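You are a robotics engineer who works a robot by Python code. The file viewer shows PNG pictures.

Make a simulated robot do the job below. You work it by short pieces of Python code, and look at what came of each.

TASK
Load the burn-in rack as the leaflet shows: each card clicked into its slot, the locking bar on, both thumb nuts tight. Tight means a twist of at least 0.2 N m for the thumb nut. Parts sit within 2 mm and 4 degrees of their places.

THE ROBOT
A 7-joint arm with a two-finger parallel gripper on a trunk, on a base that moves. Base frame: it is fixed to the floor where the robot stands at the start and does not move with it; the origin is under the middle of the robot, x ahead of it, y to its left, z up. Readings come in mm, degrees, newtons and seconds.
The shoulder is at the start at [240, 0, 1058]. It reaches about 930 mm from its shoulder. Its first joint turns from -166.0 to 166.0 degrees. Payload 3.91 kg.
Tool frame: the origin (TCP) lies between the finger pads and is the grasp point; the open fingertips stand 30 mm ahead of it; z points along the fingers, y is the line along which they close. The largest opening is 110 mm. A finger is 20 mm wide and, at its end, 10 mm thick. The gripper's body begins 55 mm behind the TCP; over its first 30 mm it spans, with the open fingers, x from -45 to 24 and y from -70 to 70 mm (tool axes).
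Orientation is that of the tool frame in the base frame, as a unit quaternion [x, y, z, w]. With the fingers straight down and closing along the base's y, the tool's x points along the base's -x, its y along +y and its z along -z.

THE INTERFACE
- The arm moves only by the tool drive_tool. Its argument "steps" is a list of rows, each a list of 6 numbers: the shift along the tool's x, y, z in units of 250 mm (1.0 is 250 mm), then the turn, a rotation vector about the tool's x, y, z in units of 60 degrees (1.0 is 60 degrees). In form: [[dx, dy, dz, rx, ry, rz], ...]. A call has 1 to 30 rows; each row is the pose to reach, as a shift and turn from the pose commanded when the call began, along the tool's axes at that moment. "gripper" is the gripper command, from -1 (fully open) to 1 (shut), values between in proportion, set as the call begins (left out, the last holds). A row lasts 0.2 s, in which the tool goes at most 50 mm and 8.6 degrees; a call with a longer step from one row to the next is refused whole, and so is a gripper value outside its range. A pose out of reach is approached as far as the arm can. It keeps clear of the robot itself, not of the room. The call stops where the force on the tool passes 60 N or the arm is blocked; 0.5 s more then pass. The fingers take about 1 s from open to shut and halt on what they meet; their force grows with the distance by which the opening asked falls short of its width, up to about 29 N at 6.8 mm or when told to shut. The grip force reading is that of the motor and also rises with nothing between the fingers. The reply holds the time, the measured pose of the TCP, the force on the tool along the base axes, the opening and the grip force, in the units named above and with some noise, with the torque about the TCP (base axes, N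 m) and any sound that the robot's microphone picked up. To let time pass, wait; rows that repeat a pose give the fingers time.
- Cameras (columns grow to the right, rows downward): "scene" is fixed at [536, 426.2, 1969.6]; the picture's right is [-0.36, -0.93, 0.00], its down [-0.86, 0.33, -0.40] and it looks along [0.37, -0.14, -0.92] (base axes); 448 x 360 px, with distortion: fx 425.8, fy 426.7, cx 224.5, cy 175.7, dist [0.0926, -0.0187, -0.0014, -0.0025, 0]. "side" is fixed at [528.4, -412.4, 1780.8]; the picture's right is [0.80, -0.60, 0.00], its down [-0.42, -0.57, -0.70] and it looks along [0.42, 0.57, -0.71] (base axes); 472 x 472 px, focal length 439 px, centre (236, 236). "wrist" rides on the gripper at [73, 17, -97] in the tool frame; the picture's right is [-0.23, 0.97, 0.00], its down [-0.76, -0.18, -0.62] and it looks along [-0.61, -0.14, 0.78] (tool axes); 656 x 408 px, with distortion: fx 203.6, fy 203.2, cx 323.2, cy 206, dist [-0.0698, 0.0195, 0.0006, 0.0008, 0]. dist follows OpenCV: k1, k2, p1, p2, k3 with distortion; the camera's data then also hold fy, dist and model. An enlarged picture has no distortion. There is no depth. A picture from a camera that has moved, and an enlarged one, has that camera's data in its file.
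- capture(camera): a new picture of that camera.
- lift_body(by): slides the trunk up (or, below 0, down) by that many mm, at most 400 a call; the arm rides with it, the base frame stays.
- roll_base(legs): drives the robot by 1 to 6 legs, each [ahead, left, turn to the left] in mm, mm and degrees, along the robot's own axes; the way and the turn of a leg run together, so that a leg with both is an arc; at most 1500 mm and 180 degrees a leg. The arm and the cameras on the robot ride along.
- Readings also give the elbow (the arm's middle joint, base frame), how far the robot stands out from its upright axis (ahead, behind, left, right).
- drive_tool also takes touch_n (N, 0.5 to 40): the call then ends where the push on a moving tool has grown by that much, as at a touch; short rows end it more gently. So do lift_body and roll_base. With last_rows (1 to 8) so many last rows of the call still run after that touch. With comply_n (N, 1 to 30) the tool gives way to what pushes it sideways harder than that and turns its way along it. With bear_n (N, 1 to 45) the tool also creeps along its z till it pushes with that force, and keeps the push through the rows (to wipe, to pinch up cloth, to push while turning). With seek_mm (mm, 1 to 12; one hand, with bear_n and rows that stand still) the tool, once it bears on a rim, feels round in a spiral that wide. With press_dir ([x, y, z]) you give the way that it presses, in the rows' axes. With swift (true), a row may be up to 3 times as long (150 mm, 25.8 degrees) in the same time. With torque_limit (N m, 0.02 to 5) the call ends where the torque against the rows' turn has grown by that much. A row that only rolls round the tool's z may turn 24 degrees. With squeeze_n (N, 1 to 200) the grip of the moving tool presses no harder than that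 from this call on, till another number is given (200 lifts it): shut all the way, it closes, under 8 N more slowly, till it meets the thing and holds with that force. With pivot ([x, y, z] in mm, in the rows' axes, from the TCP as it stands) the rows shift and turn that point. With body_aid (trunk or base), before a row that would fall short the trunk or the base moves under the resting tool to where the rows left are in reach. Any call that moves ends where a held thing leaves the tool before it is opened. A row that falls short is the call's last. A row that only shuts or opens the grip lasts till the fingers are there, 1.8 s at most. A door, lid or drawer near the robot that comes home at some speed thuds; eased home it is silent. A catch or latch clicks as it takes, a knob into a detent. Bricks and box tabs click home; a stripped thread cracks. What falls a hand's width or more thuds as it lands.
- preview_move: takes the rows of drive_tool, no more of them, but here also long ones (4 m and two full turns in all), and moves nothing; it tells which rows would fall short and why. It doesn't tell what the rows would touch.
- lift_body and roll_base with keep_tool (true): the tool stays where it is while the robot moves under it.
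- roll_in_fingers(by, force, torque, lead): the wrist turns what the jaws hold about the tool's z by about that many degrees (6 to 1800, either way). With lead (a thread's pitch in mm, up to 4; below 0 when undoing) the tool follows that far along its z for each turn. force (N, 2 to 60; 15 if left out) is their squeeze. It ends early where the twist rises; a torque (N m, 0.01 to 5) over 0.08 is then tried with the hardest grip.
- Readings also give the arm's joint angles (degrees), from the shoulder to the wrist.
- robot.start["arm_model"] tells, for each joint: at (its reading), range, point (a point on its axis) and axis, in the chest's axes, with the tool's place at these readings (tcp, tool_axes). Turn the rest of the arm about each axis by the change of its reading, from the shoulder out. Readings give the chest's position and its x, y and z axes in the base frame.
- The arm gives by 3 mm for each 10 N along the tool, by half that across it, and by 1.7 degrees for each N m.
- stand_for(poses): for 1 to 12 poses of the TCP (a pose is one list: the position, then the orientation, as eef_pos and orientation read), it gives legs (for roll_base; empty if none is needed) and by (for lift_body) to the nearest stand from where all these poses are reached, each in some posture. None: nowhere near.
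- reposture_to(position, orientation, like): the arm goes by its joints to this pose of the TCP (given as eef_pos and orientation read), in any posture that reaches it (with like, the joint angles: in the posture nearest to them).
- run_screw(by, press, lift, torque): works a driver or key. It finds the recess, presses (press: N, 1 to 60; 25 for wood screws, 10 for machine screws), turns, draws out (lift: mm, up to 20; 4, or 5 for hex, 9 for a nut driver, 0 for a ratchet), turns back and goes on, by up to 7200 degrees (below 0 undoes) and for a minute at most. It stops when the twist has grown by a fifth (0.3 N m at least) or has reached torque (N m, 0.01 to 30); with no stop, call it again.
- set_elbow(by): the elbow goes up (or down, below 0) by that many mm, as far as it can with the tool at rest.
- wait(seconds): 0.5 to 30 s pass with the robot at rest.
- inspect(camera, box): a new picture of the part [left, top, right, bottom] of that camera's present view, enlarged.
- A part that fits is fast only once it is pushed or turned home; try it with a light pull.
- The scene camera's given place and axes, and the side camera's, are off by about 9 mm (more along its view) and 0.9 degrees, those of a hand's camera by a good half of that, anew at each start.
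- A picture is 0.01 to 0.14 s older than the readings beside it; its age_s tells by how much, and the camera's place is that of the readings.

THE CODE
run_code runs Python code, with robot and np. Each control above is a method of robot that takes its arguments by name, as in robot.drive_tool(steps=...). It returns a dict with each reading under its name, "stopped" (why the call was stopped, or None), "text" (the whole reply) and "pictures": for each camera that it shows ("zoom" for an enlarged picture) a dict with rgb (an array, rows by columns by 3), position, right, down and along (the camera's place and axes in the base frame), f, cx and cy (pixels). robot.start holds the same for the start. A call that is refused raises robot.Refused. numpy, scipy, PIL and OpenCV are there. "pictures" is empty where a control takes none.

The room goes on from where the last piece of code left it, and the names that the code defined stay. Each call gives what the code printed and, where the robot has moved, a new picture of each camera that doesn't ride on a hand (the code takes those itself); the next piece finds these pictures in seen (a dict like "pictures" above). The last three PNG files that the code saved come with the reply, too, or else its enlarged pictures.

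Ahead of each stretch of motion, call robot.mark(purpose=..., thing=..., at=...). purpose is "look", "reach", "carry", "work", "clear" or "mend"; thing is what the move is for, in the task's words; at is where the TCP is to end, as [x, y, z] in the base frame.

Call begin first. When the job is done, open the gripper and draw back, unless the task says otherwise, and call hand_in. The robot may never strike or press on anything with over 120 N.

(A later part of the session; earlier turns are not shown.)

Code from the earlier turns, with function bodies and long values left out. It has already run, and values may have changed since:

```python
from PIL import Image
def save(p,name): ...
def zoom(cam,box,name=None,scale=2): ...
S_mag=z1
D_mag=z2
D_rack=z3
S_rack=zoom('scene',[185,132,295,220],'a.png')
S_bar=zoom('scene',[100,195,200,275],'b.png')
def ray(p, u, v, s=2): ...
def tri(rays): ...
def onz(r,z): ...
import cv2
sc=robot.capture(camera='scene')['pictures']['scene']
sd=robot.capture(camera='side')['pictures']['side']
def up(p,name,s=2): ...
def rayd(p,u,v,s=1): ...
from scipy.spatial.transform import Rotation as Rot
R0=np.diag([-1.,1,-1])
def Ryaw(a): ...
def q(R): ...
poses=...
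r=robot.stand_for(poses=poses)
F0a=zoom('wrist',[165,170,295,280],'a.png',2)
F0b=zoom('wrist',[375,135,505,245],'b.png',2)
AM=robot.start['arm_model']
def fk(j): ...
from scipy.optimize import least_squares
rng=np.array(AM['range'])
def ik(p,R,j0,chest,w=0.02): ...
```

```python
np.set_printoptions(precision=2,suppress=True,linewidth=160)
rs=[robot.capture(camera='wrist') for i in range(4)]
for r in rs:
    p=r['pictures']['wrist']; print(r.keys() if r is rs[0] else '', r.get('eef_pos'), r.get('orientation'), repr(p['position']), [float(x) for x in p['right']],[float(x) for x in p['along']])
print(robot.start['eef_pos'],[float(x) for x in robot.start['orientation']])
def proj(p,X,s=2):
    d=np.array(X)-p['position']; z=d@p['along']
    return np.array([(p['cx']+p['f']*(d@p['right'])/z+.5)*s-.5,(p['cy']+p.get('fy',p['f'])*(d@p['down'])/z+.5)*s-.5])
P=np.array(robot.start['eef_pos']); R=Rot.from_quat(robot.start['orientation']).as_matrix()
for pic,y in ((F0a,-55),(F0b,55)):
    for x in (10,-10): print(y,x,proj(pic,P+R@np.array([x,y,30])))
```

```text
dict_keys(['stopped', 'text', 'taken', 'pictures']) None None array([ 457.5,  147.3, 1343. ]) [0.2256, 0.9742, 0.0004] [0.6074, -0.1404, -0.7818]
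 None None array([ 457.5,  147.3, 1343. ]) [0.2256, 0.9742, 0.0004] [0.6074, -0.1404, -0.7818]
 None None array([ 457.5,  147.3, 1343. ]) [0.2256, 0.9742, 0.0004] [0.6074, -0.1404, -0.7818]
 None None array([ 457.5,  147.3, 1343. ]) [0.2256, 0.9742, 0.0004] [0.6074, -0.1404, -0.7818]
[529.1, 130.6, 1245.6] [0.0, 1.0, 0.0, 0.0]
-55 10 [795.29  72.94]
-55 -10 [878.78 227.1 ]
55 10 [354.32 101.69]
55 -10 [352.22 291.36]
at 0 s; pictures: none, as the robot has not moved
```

```python
# extra sharp fixed-camera views while nothing hides them
S_rackL=zoom('scene',[188,150,263,220]); S_rackR=zoom('scene',[228,132,303,202])
robot.mark(purpose='reach',thing='red card',at=[829,395,1246])
r=robot.roll_base(legs=[[300,265,0]]); print(r['text'])
w=robot.capture(camera='wrist')['pictures']['wrist']; up(w,'c.png',2); print(w['position'],w['along'])
```

```text
t: 3.0
eef_pos: [825.7, 404.2, 1245.2]
orientation: [-0.002, 1.0, -0.001, 0.0]
wrist_force: [0.6, -0.7, 0.4]
wrist_torque: [0.0, 0.0, -0.05]
gripper_width: 110.0
grasp_force: 0.0
joint angles: [43.4, 123.0, -48.2, 102.6, -43.7, 115.2, -96.9]
elbow: [761.1, 93.5, 1274.9]
trunk travel left (down, up): [-573.0, 109.0]
robot x, y, heading: [297.9, 267.8, 0.1]
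stands out: [576.0, 340.0, 340.0, 340.0]
chest position: [436.4, 272.0, 1057.8]
chest axes: [[1.0, 0.0059, -0.0004], [-0.0059, 1.0, -0.0003], [0.0004, 0.0003, 1.0]]
[ 752.6  421.2 1343.8] [ 0.61 -0.14 -0.78]
at 3 s; pictures: scene, side, c.png
```

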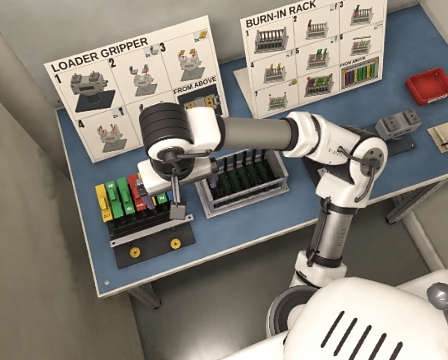

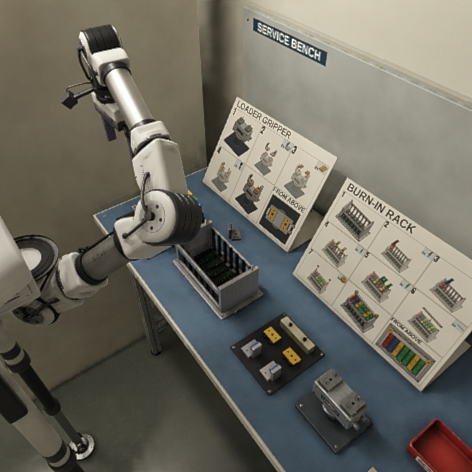

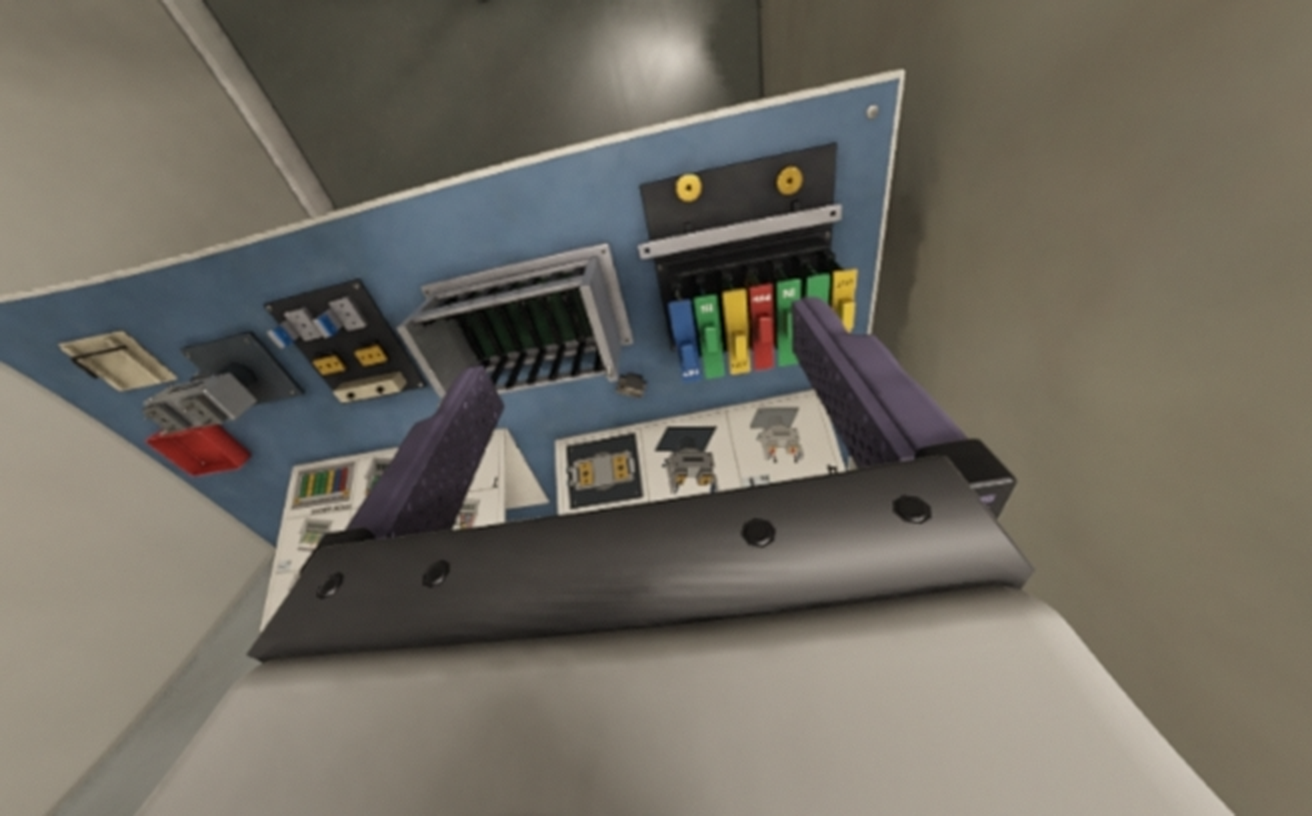

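```python
V={}
FM=1200.
def mosaic(name,box,tw=110,th=68,cam='wrist'):
    l,t,r_,b=box
    nx=int(np.ceil((r_-l-6)/(tw-6))); ny=int(np.ceil((b-t-6)/(th-6)))
    xs=np.linspace(l,r_-tw,nx) if nx>1 else [l]; ys=np.linspace(t,b-th,ny) if ny>1 else [t]
    tl=[robot.inspect(camera=cam,box=[int(x),int(y),int(x)+tw,int(y)+th])['pictures']['zoom'] for y in ys for x in xs]
    x0=min(-p['cx']/p['f'] for p in tl); x1=max((p['rgb'].shape[1]-p['cx'])/p['f'] for p in tl)
    y0=min(-p['cy']/p['f'] for p in tl); y1=max((p['rgb'].shape[0]-p['cy'])/p['f'] for p in tl)
    W,H=int((x1-x0)*FM),int((y1-y0)*FM); cx,cy=round(-x0*FM),round(-y0*FM)
    acc=np.zeros((H,W,3),np.float32); wt=np.zeros((H,W),np.float32)
    for p in tl:
        k=FM/p['f']; M=np.array([[k,0,cx-k*p['cx']],[0,k,cy-k*p['cy']]])
        h,w_=p['rgb'].shape[:2]
        m=np.minimum.outer(np.minimum(np.arange(h),np.arange(h)[::-1]),np.minimum(np.arange(w_),np.arange(w_)[::-1])).astype(np.float32).clip(0,30)
        mw=cv2.warpAffine(m,M,(W,H)); acc+=cv2.warpAffine(p['rgb'].astype(np.float32),M,(W,H),flags=cv2.INTER_CUBIC,borderMode=cv2.BORDER_REPLICATE)*mw[...,None]; wt+=mw
    rgb=(acc/np.maximum(wt,1e-6)[...,None]).clip(0,255).astype(np.uint8)
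    p=tl[len(tl)//2]
    out=dict(rgb=rgb,position=np.mean([t_['position'] for t_ in tl],0),right=p['right'],down=p['down'],along=p['along'],f=FM,cx=cx,cy=cy,cam=cam)
    V[name]=out; print(name,rgb.shape,'pos',out['position'],'spread',np.ptp([t_['position'] for t_ in tl],axis=0))
    return out
def show(p,name,box=None,s=1,gamma=1.0):
    a=p['rgb']
    if box is not None: a=a[max(box[1],0):box[3],max(box[0],0):box[2]]
    if gamma!=1: a=(255*(a/255.)**gamma).astype(np.uint8)
    if s!=1: a=cv2.resize(a,None,fx=s,fy=s,interpolation=cv2.INTER_CUBIC)
    Image.fromarray(a).save(name)
m=mosaic('v1',[185,55,445,215]); show(m,'a.png',gamma=0.8)
```

```text
v1 (1005, 1640, 3) pos [ 752.6  421.2 1343.8] spread [0. 0. 0.]
at 3 s; pictures: a.png
```

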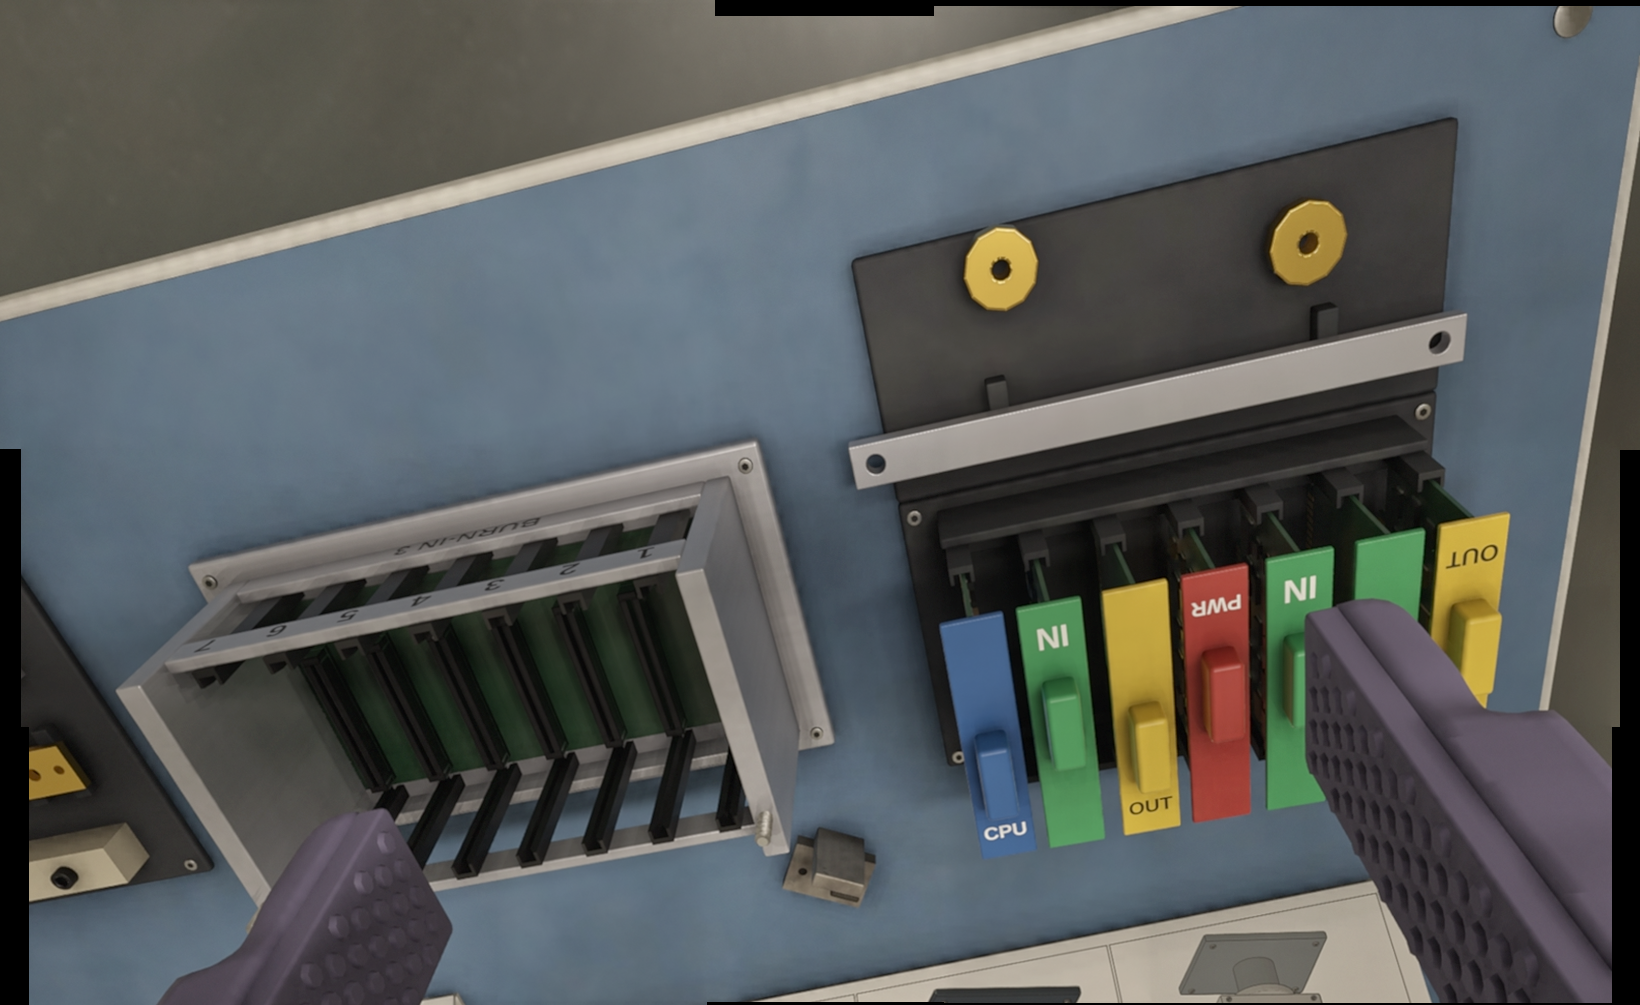

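```python
from scipy.spatial.transform import Slerp
# nominal mount of the hand camera (tool frame)
_p=robot.start['pictures'].get('wrist') if 'wrist' in robot.start['pictures'] else F0a
def camR(p):
    M=np.array([p['right'],p['down'],p['along']],float).T
    U,_,Vt=np.linalg.svd(M); return U@Vt
_T=np.array(AM['tool_axes']).T; U,_,Vt=np.linalg.svd(_T); _T=U@Vt
MR=_T.T@camR(F0a); Mt=np.array([73.,16.9,-97.3]); print(np.round(MR,4).tolist())
def toolpose(p):
    R=camR(p)@MR.T; return np.array(p['position'])-R@Mt,R
def now():
    return toolpose(robot.capture(camera='wrist')['pictures']['wrist'])
def ypr(R): return Rot.from_matrix(R@R0.T).as_euler('zyx',degrees=True)
def G(w): return float(np.clip(1-w/55.,-1,1))
LOG=[]
def rows_from(P,R,poses):
    return [np.r_[R.T@(p-P)/250., np.degrees(Rot.from_matrix(R.T@Q).as_rotvec())/60.].tolist() for p,Q in poses]
def curve(pts,rad):
    pts=[np.array(p,float) for p in pts]; out=[pts[0]]
    if np.isscalar(rad): rad=[rad]*len(pts)
    for i in range(1,len(pts)-1):
        a,b,c=pts[i-1],pts[i],pts[i+1]; la,lc=np.linalg.norm(a-b),np.linalg.norm(c-b)
        ra=min(rad[i-1],la*(1 if i==1 else .5)); rc=min(rad[i-1],lc*(1 if i==len(pts)-2 else .5))
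        A=b+(a-b)/la*ra; C=b+(c-b)/lc*rc
        for t in np.linspace(0,1,20): out.append((1-t)**2*A+2*t*(1-t)*b+t*t*C)
    out.append(pts[-1]); out=np.array(out)
    s=np.r_[0,np.cumsum(np.linalg.norm(np.diff(out,axis=0),axis=1))]
    return out,s
def ease(n,a=0.25):
    t=np.arange(1,n+1)/n; v=1/(1-a)
    return np.where(t<a,v*t*t/(2*a),np.where(t>1-a,1-v*(1-t)**2/(2*a),v*(t-a/2)))
def plan(P,R,wps,Rend=None,v=42,rad=40,turn=None,win=(0,1),wv=8.2,nmin=2):
    """poses along a rounded path; turn = yaw in degrees about base z done over the path share win"""
    out,s=curve([P]+list(wps),rad); L=s[-1]
    Rend=R if Rend is None else Rend
    Z=lambda a:Rot.from_euler('z',a,degrees=True).as_matrix()
    rest=Rot.from_matrix(Rend@(Z(turn or 0)@R).T).as_rotvec()
    u=np.linspace(0,1,401); k=np.clip((u-win[0])/(win[1]-win[0]),0,1)
    ang=abs(turn or 0)+np.degrees(np.linalg.norm(rest))
    cost=np.r_[0,np.cumsum(np.maximum(np.diff(u)*L/v,np.diff(k)*ang/wv))]
    a=0.25 if cost[-1]<14 else 0.1
    n=max(nmin,int(np.ceil(cost[-1]/(1-a))))
    uu=np.interp(ease(n,a)*cost[-1],cost,u); poses=[]
    for x in uu:
        kk=np.clip((x-win[0])/(win[1]-win[0]),0,1)
        poses.append((np.array([np.interp(x*L,s,out[:,i]) for i in range(3)]),Rot.from_rotvec(rest*kk).as_matrix()@Z((turn or 0)*kk)@R))
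    return poses
def brief(r):
    print('t',r['t'],'pos',r['eef_pos'],'F',r['wrist_force'],'T',r['wrist_torque'],'w',r['gripper_width'],'gf',r['grasp_force'],'stop',r['stopped'])
    extra=[l for l in r['text'].split('\n') if l.split(':')[0] not in ('t','eef_pos','orientation','wrist_force','wrist_torque','gripper_width','grasp_force','elbow','robot x, y, heading','stands out','chest position','chest axes')]
    print('   ',' | '.join(extra))
CMD=None
def go(wps,Rend=None,w=None,hold=0,preview=False,base=None,v=42,rad=40,turn=None,win=(0,1),nmin=2,wv=8.2,**kw):
    global CMD
    P,R=base if base is not None else now()
    poses=plan(P,R,wps,Rend,v,rad,turn,win,wv,nmin); poses+= [poses[-1]]*hold
    rows=rows_from(P,R,poses)
    if preview:
        print(len(rows),'rows;',robot.preview_move(steps=rows)['text']); return
    if w is not None: kw['gripper']=G(w)
    r=robot.drive_tool(steps=rows,**kw); brief(r)
    Pn,Rn=now(); print('    cam-tcp',Pn,'ypr',ypr(Rn),'err',Pn-poses[-1][0]); LOG.append((r,Pn,Rn)); CMD=poses[-1]
    return r
P,R=now(); print(P,ypr(R))
go([[940,492,1075]],Ryaw(-1.3),preview=True)
robot.mark(purpose='reach',thing='red card',at=[940,492,1075])
r=go([[940,492,1075]],Ryaw(-1.3),w=19)
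w=robot.capture(camera='wrist')['pictures']['wrist']; up(w,'c.png',2)
```

```text
[[-0.2258, -0.7617, -0.6073], [0.9742, -0.1764, -0.141], [0.0002, -0.6234, 0.7819]]
[ 825.69  404.61 1246.51] [ 0.25 -0.01 -0.  ]
8 rows; every row is in reach
t 5.1 pos [939.3, 493.5, 1073.3] F [-0.5, 0.0, 0.4] T [0.03, 0.0, -0.01] w 18.4 gf 0.1 stop None
    joint angles: [27.7, 113.0, -75.1, 101.7, -64.2, 98.9, -99.4] | joints allow a turn about the tool's z of: [270.0, -70.0] | trunk travel left (down, up): [-573.0, 109.0]
    cam-tcp [ 941.14  493.12 1073.35] ypr [-1.39 -0.1  -0.07] err [ 1.14  1.12 -1.65]
at 5 s; pictures: scene, side, c.png
```

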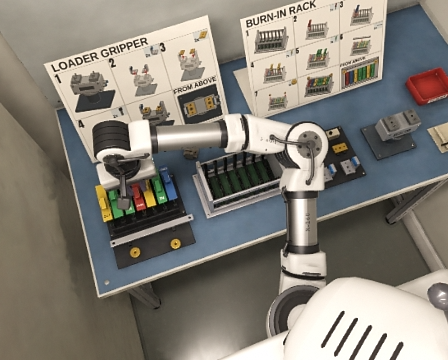

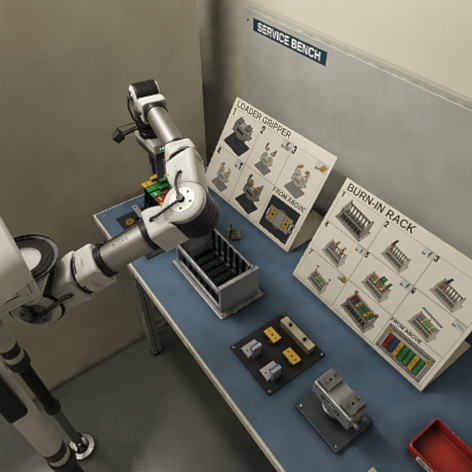

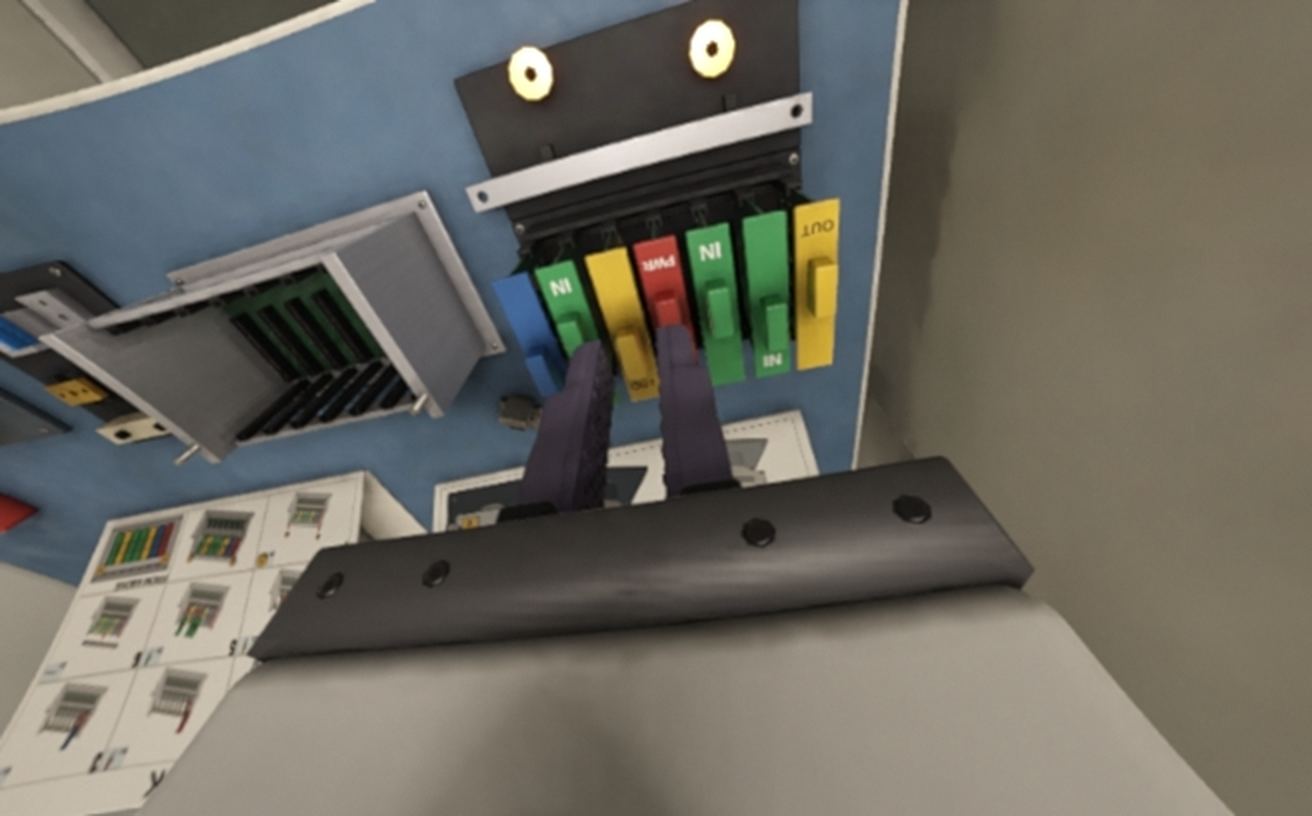

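```python
m=mosaic('v2',[225,5,435,255]); show(m,'a.png',gamma=0.8)
m=mosaic('v2r',[15,85,265,240]); show(m,'b.png',gamma=0.8)
```

```text
v2 (1565, 1355, 3) pos [ 868.4  511.9 1170.5] spread [0. 0. 0.]
v2r (997, 1578, 3) pos [ 868.4  511.9 1170.5] spread [0. 0. 0.]
at 5 s; pictures: a.png, b.png
```

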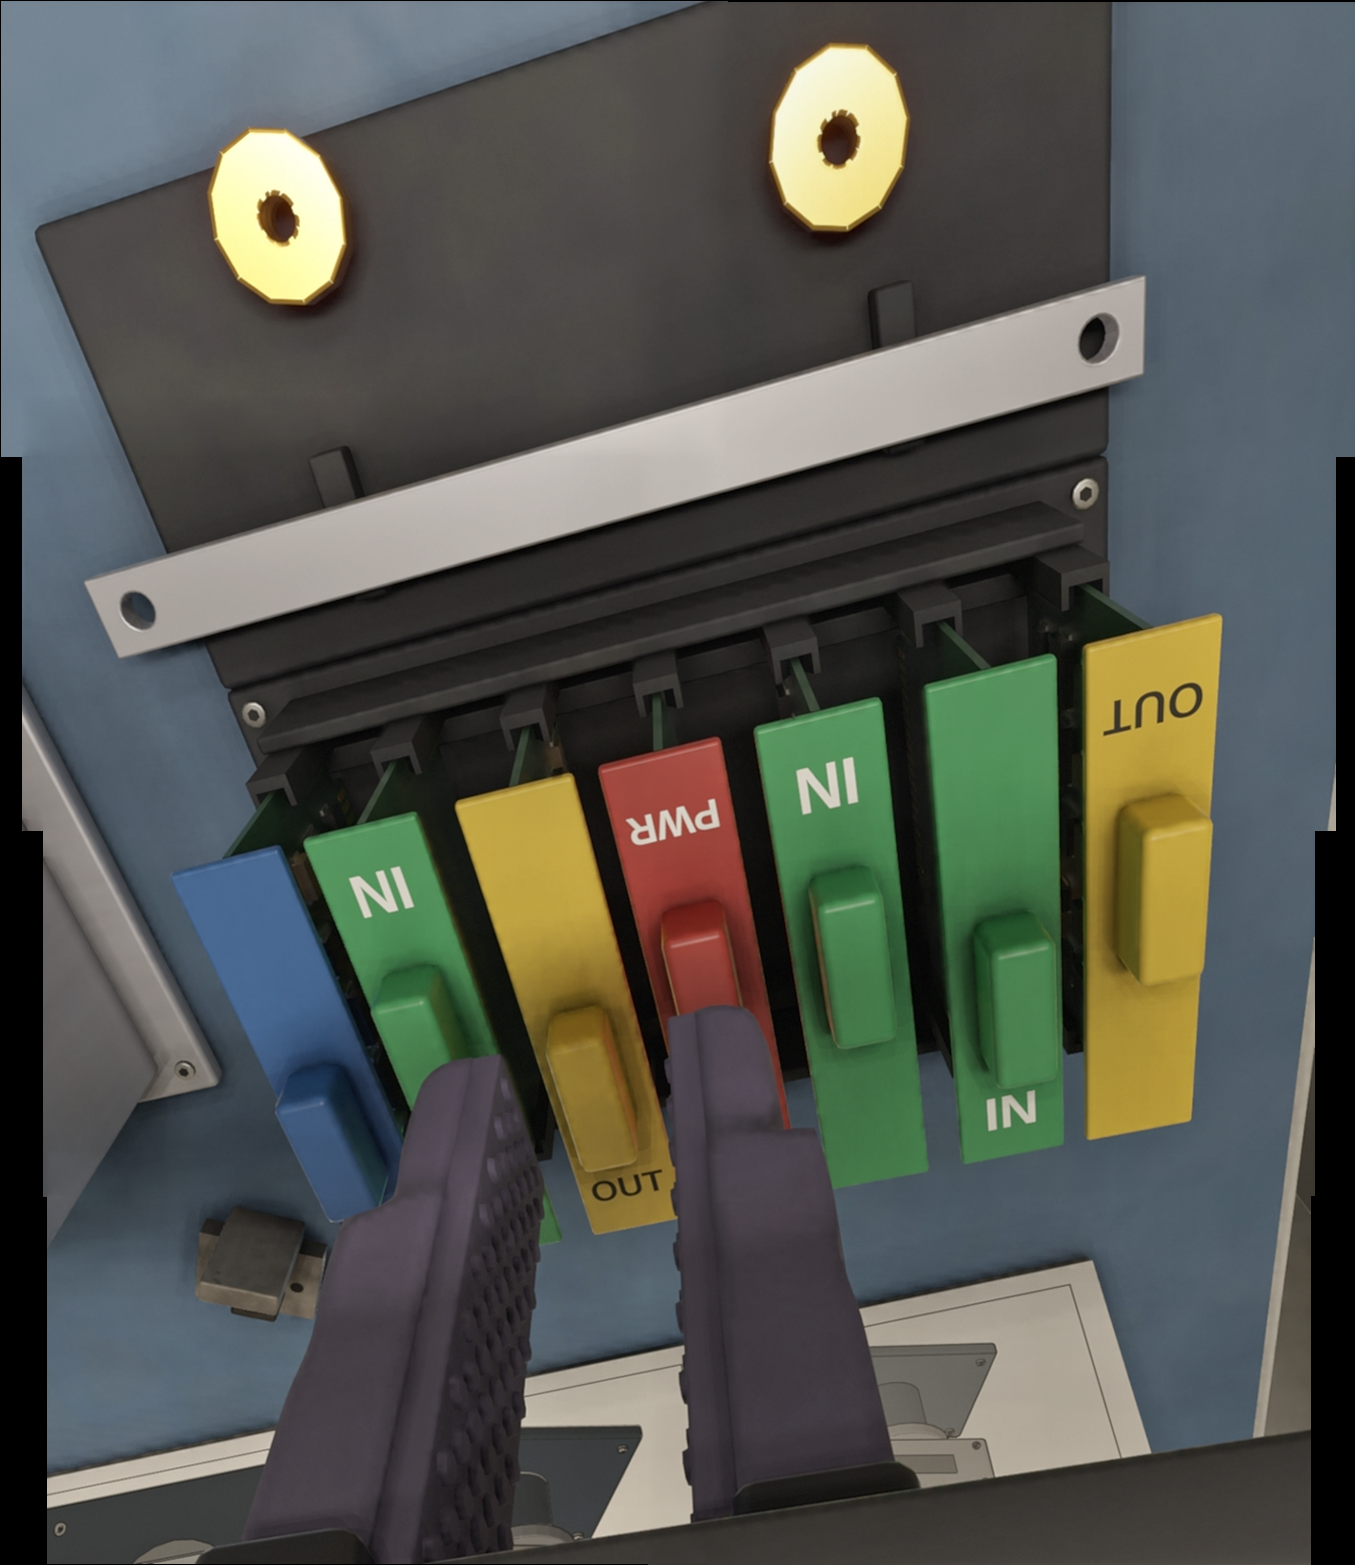

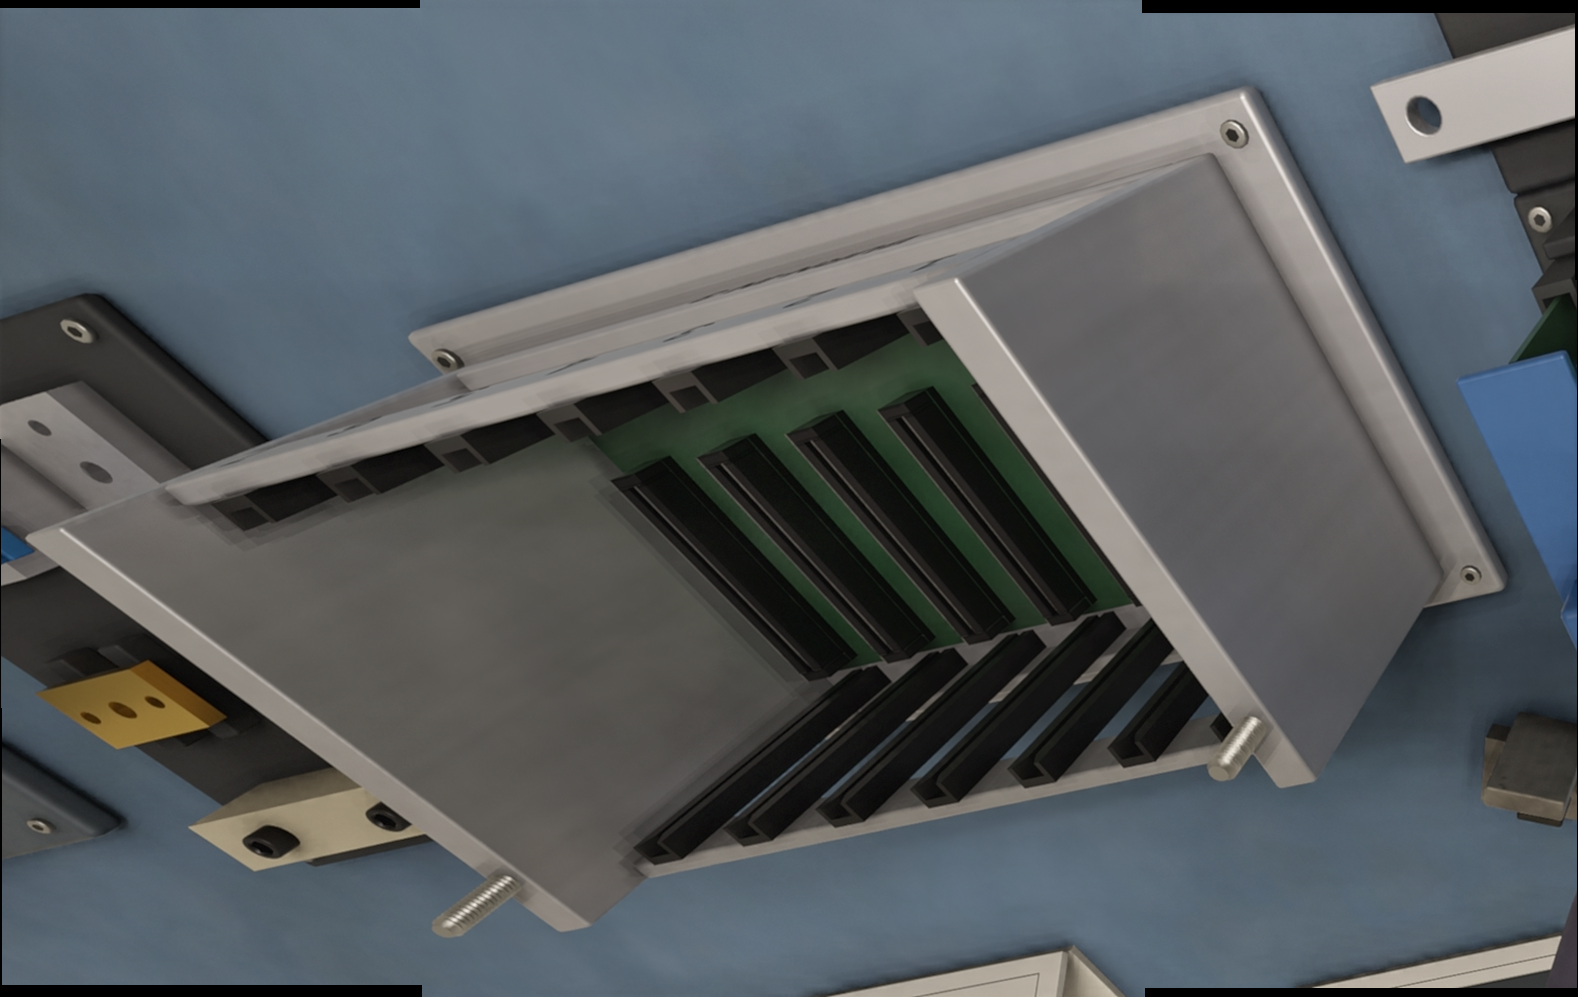

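```python
def as2(p,cam):
    # the 2x saved pictures as pictures of their own
    a=np.array(Image.fromarray(p['rgb']).resize((p['rgb'].shape[1]*2,p['rgb'].shape[0]*2),Image.LANCZOS))
    return dict(p,rgb=a,f=2*p['f'],cx=2*p['cx']+.5,cy=2*p['cy']+.5,cam=cam)
for n,p,c in [('S_rack',S_rack,'scene'),('S_bar',S_bar,'scene'),('S_mag',S_mag,'scene'),('D_rack',D_rack,'side'),('D_mag',D_mag,'side'),('F0a',F0a,'wrist'),('F0b',F0b,'wrist')]: V[n]=as2(p,c)
OBS={
'v1':dict(holeL=(1440,342),holeR=(876,463),nutL=(1308,243),nutR=(1001,269),magscrL=(1423,411),magscrR=(914,518),scrFL=(745,465),scrFR=(210,582),scrBL=(816,733),wallL_fo=(703,570),wallL_fi=(677,575),wallL_bo=(788,851),wallR_fo=(117,690),wallR_fi=(137,687),studL=(764,842),bar_fl=(1467,314),bar_bl=(1464,359),bar_fr=(848,447),bar_br=(858,489),c1_fl=(1509,513),c4_fl=(1247,564),c4_fr=(1181,576),c7_fr=(940,624),c5_br=(1125,835),c6_bl=(1104,839),ldscr=(191,865)),
'v2':dict(holeL=(1099,338),holeR=(138,610),nutL=(839,139),nutR=(278,218),magscrL=(1085,493),magscrR=(254,714),scrBL=(184,1070),bar_fl=(1145,276),bar_bl=(1144,374),bar_fr=(84,581),bar_br=(119,657),c1_fl=(1222,614),c4_fl=(720,738),c4_fr=(599,768),c7_fr=(173,874),c5_br=(594,1235),c6_bl=(561,1241),c1_bl=(1191,1121)),
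'v2r':dict(scrFL=(1233,133),scrFR=(446,360),wallL_fo=(958,280),wallL_fi=(915,291),wallL_bo=(1315,781),wallR_fo=(27,539),wallR_fi=(62,530),studL=(1221,770),studR=(446,927),ldscr=(39,826)),
'F0b':dict(holeL=(1147,429),nutL=(1046,358),nutR=(765,378),magscrL=(1098,462),bar_fl=(1177,409),c1_fl=(1256,623)),
}
def montage(items,name,h=20,k=5,cols=7,gamma=0.8):
    tiles=[]
    for vn,lab,(u,v) in items:
        a=V[vn]['rgb']; M=np.array([[k,0,h*k-k*u],[0,k,h*k-k*v]],float)
        t=cv2.warpAffine(a,M,(2*h*k,2*h*k),flags=cv2.INTER_CUBIC); t=(255*(t/255.)**gamma).astype(np.uint8).copy()
        c=h*k
        for d in ((1,0),(-1,0),(0,1),(0,-1)): cv2.line(t,(c+d[0]*4,c+d[1]*4),(c+d[0]*14,c+d[1]*14),(255,0,255),1)
        cv2.putText(t,f'{vn} {lab}',(2,12),cv2.FONT_HERSHEY_SIMPLEX,0.42,(0,255,255),1,cv2.LINE_AA); t[0]=0;t[:,0]=0
        tiles.append(t)
    while len(tiles)%cols: tiles.append(np.zeros_like(tiles[0]))
    Image.fromarray(np.vstack([np.hstack(tiles[i:i+cols]) for i in range(0,len(tiles),cols)])).save(name)
montage([('v1',k,uv) for k,uv in OBS['v1'].items()],'a.png')
montage([(n,k,uv) for n in ('v2','v2r','F0b') for k,uv in OBS[n].items()],'b.png')
montage([('v1','Ln',(1307,618)),('v1','Lf',(1308,768)),('v1','Rn',(386,810)),('v1','Rf',(453,931)),('v2','Ln',(668,1019)),('v2','Rn',(499,1055)),('v2','Rf',(540,1180)),('v2','Lf',(668,1130))],'c.png',h=40,k=4,cols=4,gamma=0.6)
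```

```text
at 5 s; pictures: a.png, b.png, c.png
```

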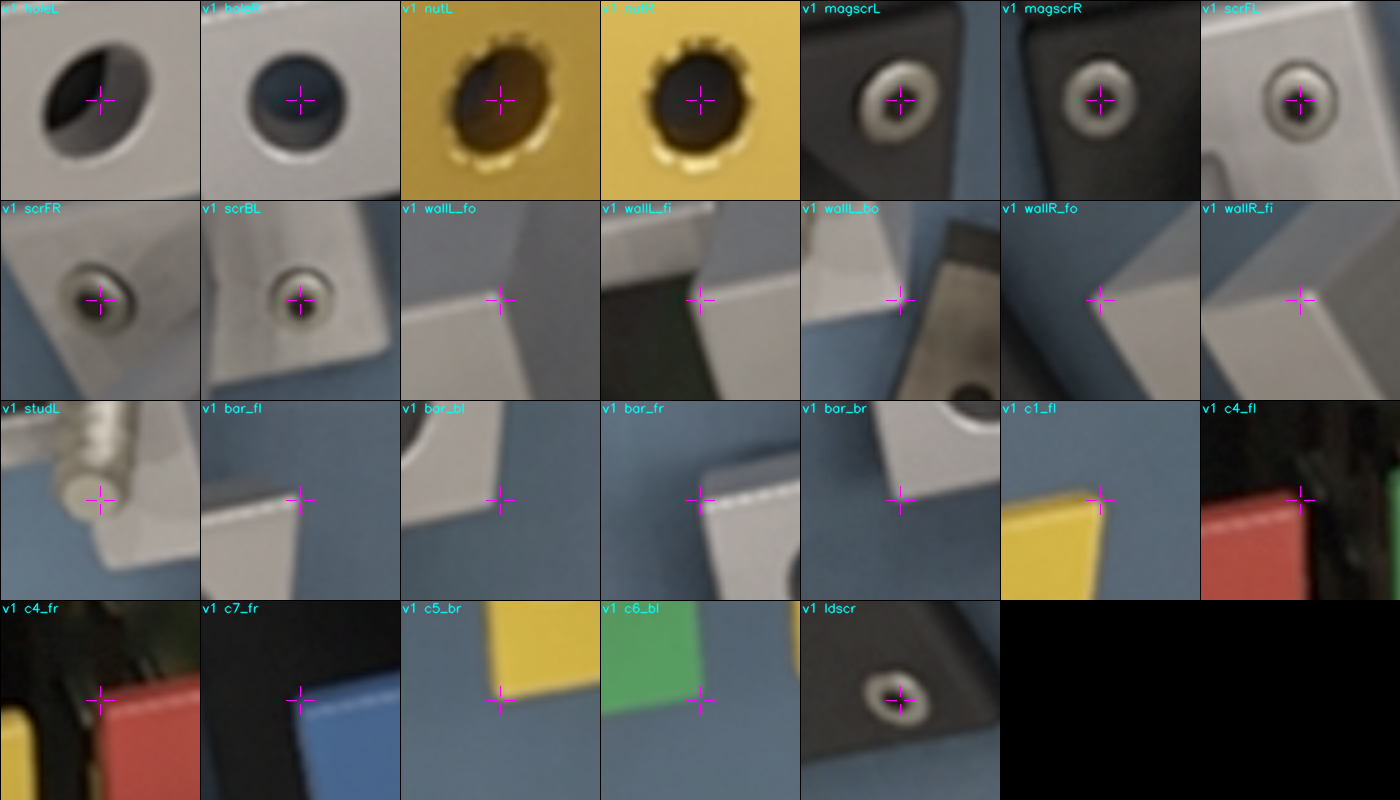

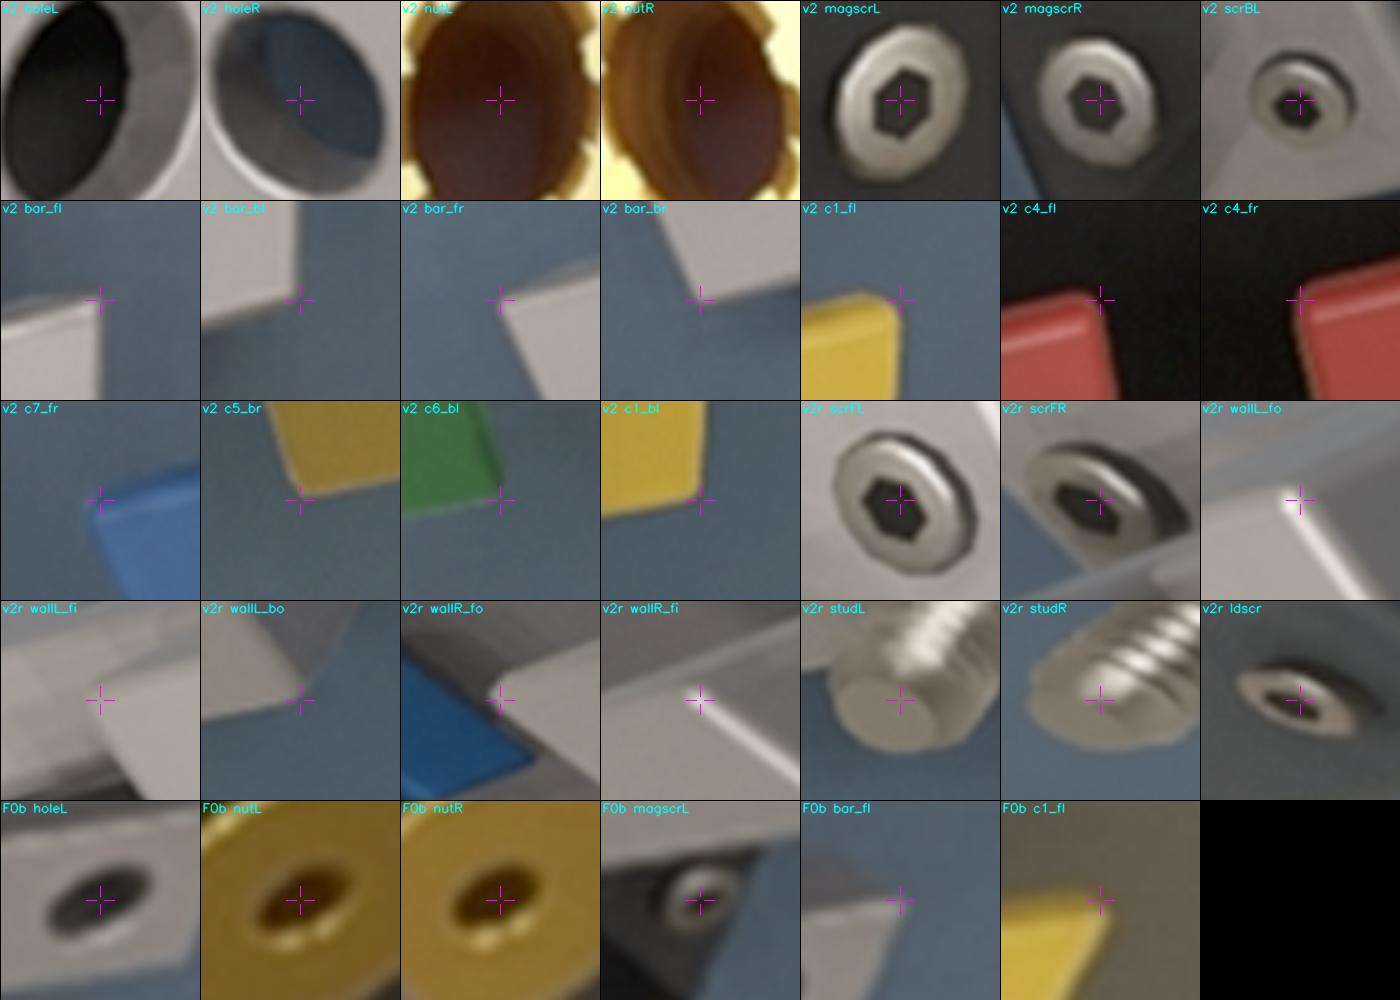

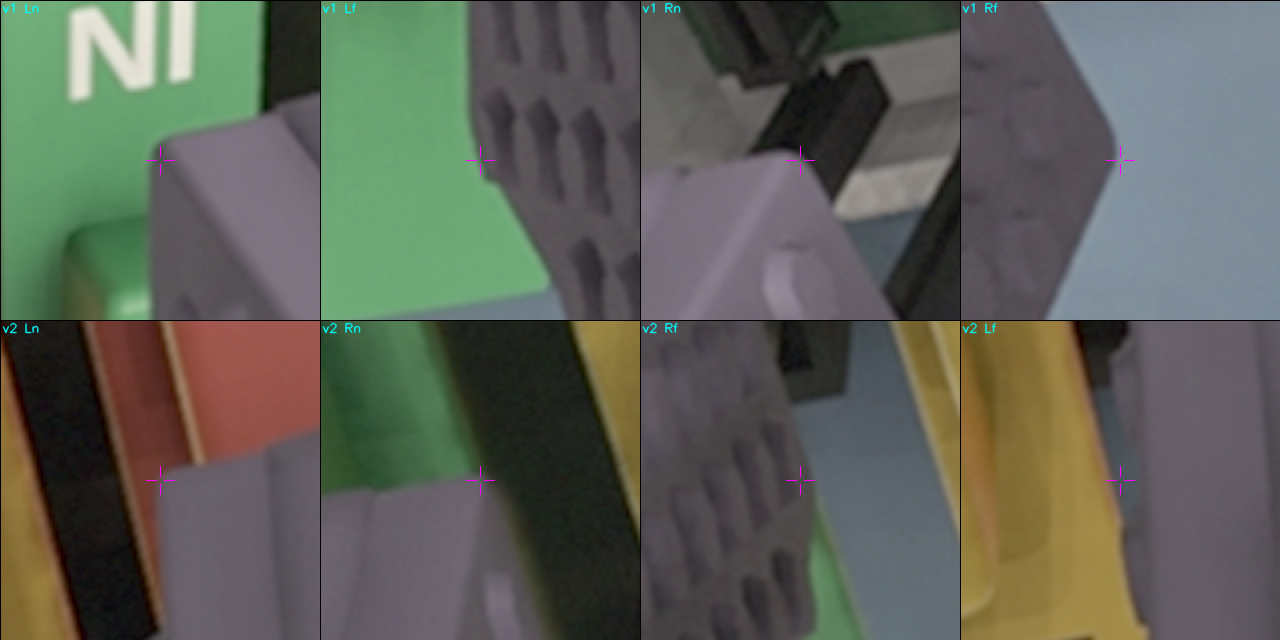

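```python
def nudge(vn,k,du,dv): u,v=OBS[vn][k]; OBS[vn][k]=(u+du,v+dv)
for k,d in dict(holeL=(-.7,0),holeR=(-.5,.5),magscrL=(0,.5),scrFL=(0,.6),scrFR=(-1.2,.6),scrBL=(0,.5),wallL_fo=(-.3,-1.5),wallL_fi=(-2,-.5),wallL_bo=(1,.5),wallR_fo=(-1.4,0),wallR_fi=(2,-2),studL=(-2,-.5),bar_fl=(0,-.5),bar_bl=(0,.7),bar_br=(-.5,0),c1_fl=(1,0),c4_fl=(.5,1.5),c4_fr=(0,2.5),c7_fr=(0,2.5),c5_br=(-1,0),c6_bl=(.7,0)).items(): nudge('v1',k,*d)
for k,d in dict(magscrL=(.4,.8),magscrR=(-.7,.8),scrBL=(-.6,1.5),bar_bl=(-1,-.3),c1_fl=(0,3),c4_fl=(0,3),c4_fr=(-.5,4),c7_fr=(-2,3),c5_br=(-.5,-.3),c6_bl=(1.3,0),c1_bl=(0,-.5)).items(): nudge('v2',k,*d)
for k,d in dict(scrFL=(-1.2,1.8),scrFR=(-2.2,1.7),wallL_fo=(-1,-2),wallL_fi=(-2,0),wallR_fo=(-3,-1),wallR_fi=(-1,-2),studL=(-2.5,3),studR=(-5,4)).items(): nudge('v2r',k,*d)
OBS['v1'].pop('ldscr'); OBS['v2r'].pop('ldscr')
OBS['S_rack']=dict(studL=(113,264),studR=(718,72),scrFL=(191,673),scrFR=(827,460),scrBL=(81,364),wallL_fo=(199,560),wallL_fi=(228,552),wallL_bo=(86,245),wallR_fo=(841,348),wallR_fi=(813,357),wallR_bo=(706,48))
OBS['D_rack']=dict(studL=(344,38),studR=(764,458),scrFL=(70,413),scrFR=(493,915),wallL_fo=(58,205),wallL_fi=(74,223),wallL_bo=(388,47),wallR_fo=(476,677),wallR_fi=(458,656),wallR_bo=(823,481))
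OBS['S_bar']=dict(holeL=(123,428),holeR=(798,202),nutL=(313,509),nutR=(674,434),magscrL=(107,355),magscrR=(743,145))
OBS['D_mag']=dict(holeL=(223,377),holeR=(519,723),nutL=(179,507),nutR=(288,705),magscrL=(301,379),c1_fl=(284,170),c1_bl=(541,65),c7_fr=(567,475),c4_fl=(403,298),c4_fr=(437,338))
OBS['S_mag']=dict(c1_fl=(108,549),c1_bl=(30,235),c7_fr=(761,337),c4_fl=(403,452),c4_fr=(479,428),c5_br=(477,95),c6_bl=(503,87))
FING=[('v1',(1305,613),1,1,110),('v1',(1305,765),-1,1,110),('v1',(385,807),1,-1,110),('v1',(454,929),-1,-1,110),('v2',(667,1016),1,1,19),('v2',(499,1053),1,-1,19)]
CAL={'wrist':np.zeros(6),'scene':np.zeros(6),'side':np.zeros(6)}
def campose(p,cal=None):
    c=(cal or CAL)[p['cam']]; R=camR(p)
    return np.array(p['position'])+R@c[:3], R@Rot.from_rotvec(np.radians(c[3:])).as_matrix()
def pj(p,X,pose=None):
    o,R=pose or campose(p); d=(np.array(X,float)-o)@R
    return np.stack([p['cx']+p['f']*d[...,0]/d[...,2],p['cy']+p['f']*d[...,1]/d[...,2]],-1)
def rw(vn,u,v):
    p=V[vn]; o,R=campose(p); d=R@np.array([(u-p['cx'])/p['f'],(v-p['cy'])/p['f'],1]); return o,d/np.linalg.norm(d)
LEVEL=[('holeL','holeR'),('scrFL','scrFR'),('scrFL','scrBL'),('magscrL','magscrR'),('nutL','nutR'),('studL','studR'),('wallL_fo','wallL_bo'),('wallL_fo','wallR_fo'),('wallR_fo','wallR_bo')]
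def BA(verbose=True,skip=()):
    global PT,FP
    names=sorted({k for vn in OBS if vn not in skip for k in OBS[vn]})
    names=[k for k in names if sum(k in OBS[vn] for vn in OBS if vn not in skip)>1]
    X0=np.array([tri([rw(vn,*OBS[vn][k]) for vn in OBS if k in OBS[vn] and vn not in skip])[0] for k in names]); ix={k:i for i,k in enumerate(names)}
    grp={}
    for vn in OBS:
        if V[vn]['cam']=='wrist': grp[vn]=tuple(np.round(V[vn]['position']))
    gl=sorted(set(grp.values())); ng=len(gl)
    def res(x,rep=False):
        cal={'wrist':x[:6],'scene':x[6:12],'side':x[12:18]}; fp=x[18:21]; dg=x[21:21+6*ng].reshape(-1,6); X=x[21+6*ng:].reshape(-1,3)
        out=[x[:3]/4,x[3:6]/.5,x[6:9]/8,x[9:12]/.8,x[12:15]/8,x[15:18]/.8,(fp-[10,30,.5])/[.7,.5,.7]]
        for g,d in zip(gl,dg): out.append(d/(np.array([3,3,1,.1,.1,.2]) if g[0]<600 else np.array([.15,.15,.15,.02,.02,.02])))
        for vn in OBS:
            if vn in skip: continue
            ks=[k for k in OBS[vn] if k in ix]; o,R=campose(V[vn],cal)
            if vn in grp: d=dg[gl.index(grp[vn])]; o=o+d[:3]; R=Rot.from_rotvec(np.radians(d[3:])).as_matrix()@R
            e=pj(V[vn],X[[ix[k] for k in ks]],(o,R))-np.array([OBS[vn][k] for k in ks])
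            sg=np.array([.7 if k[:3] in('hol','scr','mag') else 1.5 for k in ks])[:,None]*(1.5 if V[vn]['cam']!='wrist' else 1)
            out.append((e/sg).ravel())
            if rep: print(vn,'rms %.2f'%np.sqrt((e**2).mean()),{k:np.round(v,1).tolist() for k,v in zip(ks,e) if np.abs(v).max()>2})
        for vn,uv,sx,sy,w in FING:
            P,R=toolpose(V[vn]); e=pj(V[vn],P+R@np.array([sx*fp[0],sy*(w/2+fp[2]),fp[1]]),campose(V[vn],cal))-uv; out.append(e/2.5)
            if rep: print('finger',vn,e)
        out.append(np.array([(X[ix[a],2]-X[ix[b],2])/.25 for a,b in LEVEL if a in ix and b in ix]))
        if rep: print('pose deltas',[(g,d) for g,d in zip(gl,dg)])
        return np.concatenate(out)
    x0=np.r_[CAL['wrist'],CAL['scene'],CAL['side'],10,30,.5,np.zeros(6*ng),X0.ravel()]
    s=least_squares(res,x0,loss='soft_l1',f_scale=1.5); x=s.x
    if verbose: res(x,True)
    sd_=np.sqrt(np.diag(np.linalg.inv(s.jac.T@s.jac)))
    CAL.update(wrist=x[:6],scene=x[6:12],side=x[12:18]); FP=x[18:21]; PT=dict(zip(names,x[21+6*ng:].reshape(-1,3)))
    print('wrist',x[:6],'+-',sd_[:6],'\nscene',x[6:12],'side',x[12:18],'finger',FP)
    return s
s=BA()
for k,v in PT.items(): print(k,v)
```

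```text
v1 rms 0.42 {}
v2 rms 0.25 {}
v2r rms 0.30 {}
F0b rms 0.49 {}
S_rack rms 0.62 {}
D_rack rms 0.59 {}
S_bar rms 0.50 {}
D_mag rms 0.72 {}
S_mag rms 0.59 {}
finger v1 [-0.53 -0.72]
finger v1 [ 0.44 -0.95]
finger v1 [-0.71  0.14]
finger v1 [0.51 0.77]
finger v2 [-0.03  1.09]
finger v2 [ 0.48 -0.44]
pose deltas [((np.float64(458.0), np.float64(147.0), np.float64(1343.0)), array([-2.31, -1.3 ,  0.06,  0.02,  0.02, -0.04])), ((np.float64(753.0), np.float64(421.0), np.float64(1344.0)), array([ 0.08,  0.  ,  0.  ,  0.  , -0.01, -0.01])), ((np.float64(868.0), np.float64(512.0), np.float64(1170.0)), array([-0.07,  0.  , -0.  , -0.  ,  0.01,  0.01]))]
wrist [ 3.55 -1.77 -0.85 -0.24  0.25  0.16] +- [0.21 0.43 0.87 0.1  0.07 0.1 ] 
scene [ 1.98 13.97 -7.36  0.31 -0.35 -0.25] side [ -1.79   7.85 -10.23   0.36   0.37   0.26] finger [ 9.9  30.    0.66]
bar_bl [904.53 612.51 870.54]
bar_br [900.02 387.32 870.97]
bar_fl [889.02 612.77 870.19]
bar_fr [884.47 387.23 869.87]
c1_bl [1031.71  598.33  948.67]
c1_fl [931.89 600.79 947.16]
c4_fl [929.71 515.7  949.08]
c4_fr [929.85 493.63 947.43]
c5_br [1028.48  464.96  949.58]
c6_bl [1028.66  457.34  949.28]
c7_fr [928.   410.67 948.16]
holeL [896.44 603.79 870.9 ]
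holeR [892.49 396.26 870.92]
magscrL [925.53 605.32 854.38]
magscrR [921.7  405.64 854.4 ]
nutL [854.94 558.87 865.8 ]
nutR [839.27 453.49 865.81]
scrBL [1007.19  342.43  856.37]
scrFL [886.19 344.78 856.32]
scrFR [881.76 113.04 856.29]
studL [986.43 330.74 970.34]
studR [982.23 123.17 970.38]
wallL_bo [1004.52  335.    952.81]
wallL_fi [888.22 328.07 952.31]
wallL_fo [888.27 337.54 952.78]
wallR_bo [999.95 118.4  952.83]
wallR_fi [884.35 129.73 952.39]
wallR_fo [884.06 120.72 952.8 ]
at 5 s; pictures: none, as the robot has not moved
```

```python
def Zr(a): return Rot.from_euler('z',a,degrees=True).as_matrix()
def plane(vn,O,eu,ev,ur,vr,k=8,gamma=0.7,step=10,grid=False):
    """picture of the plane O+u*eu+v*ev; u runs right from ur[0] to ur[1], v runs down from vr[0] to vr[1]"""
    p=V[vn]; nu,nv=int(abs(ur[1]-ur[0])*k),int(abs(vr[1]-vr[0])*k)
    us=ur[0]+np.sign(ur[1]-ur[0])*np.arange(nu)/k; vs=vr[0]+np.sign(vr[1]-vr[0])*np.arange(nv)/k
    X=np.array(O,float)+us[None,:,None]*np.array(eu,float)+vs[:,None,None]*np.array(ev,float)
    uv=pj(p,X).astype(np.float32); a=cv2.remap(p['rgb'],uv[...,0],uv[...,1],cv2.INTER_CUBIC)
    raw=a.copy(); a=(255*(a/255.)**gamma).astype(np.uint8).copy()
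    for u in np.arange(np.ceil(min(ur)/step)*step,max(ur),step):
        x=int(round(abs(u-ur[0])*k)); cv2.line(a,(x,0),(x,8),(255,0,255),1); cv2.putText(a,'%g'%u,(x-10,20),0,0.4,(255,255,0),1,cv2.LINE_AA)
        if grid:
            for v in np.arange(np.ceil(min(vr)/step)*step,max(vr),step): cv2.drawMarker(a,(x,int(round(abs(v-vr[0])*k))),(255,0,255),0,5,1)
    for v in np.arange(np.ceil(min(vr)/step)*step,max(vr),step):
        y=int(round(abs(v-vr[0])*k)); cv2.line(a,(0,y),(8,y),(255,0,255),1); cv2.putText(a,'%g'%v,(10,y+4),0,0.4,(255,255,0),1,cv2.LINE_AA)
    return a,raw,us,vs
def top(vn,C,yaw,z,yr,xr,**kw):
    Z=Zr(yaw); return plane(vn,[C[0],C[1],z],Z[:,1],Z[:,0],yr,xr,**kw)
def put(name,*ims,h=False):
    ims=[i[0] if isinstance(i,tuple) else i for i in ims]
    Image.fromarray((np.hstack if h else np.vstack)(ims)).save(name)
YAW=-1.14; RC=(PT['scrFR']+PT['scrBL'])[:2]/2; MC=np.array([979.6,504.3])
put('a.png',top('v2',MC,YAW,949,(105,-105),(60,-60),k=6),top('v1',MC,YAW,949,(105,-105),(60,-60),k=6))
put('b.png',top('v1',RC,YAW,936,(115,-115),(62,-62),k=6,gamma=.45),top('S_rack',RC,YAW,936,(115,-115),(62,-62),k=6,gamma=.45))
put('c.png',top('v2r',RC,YAW,936,(115,-115),(62,-62),k=6,gamma=.45),top('D_rack',RC,YAW,936,(115,-115),(62,-62),k=6,gamma=.45))
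```

```text
at 5 s; pictures: a.png, b.png, c.png
```

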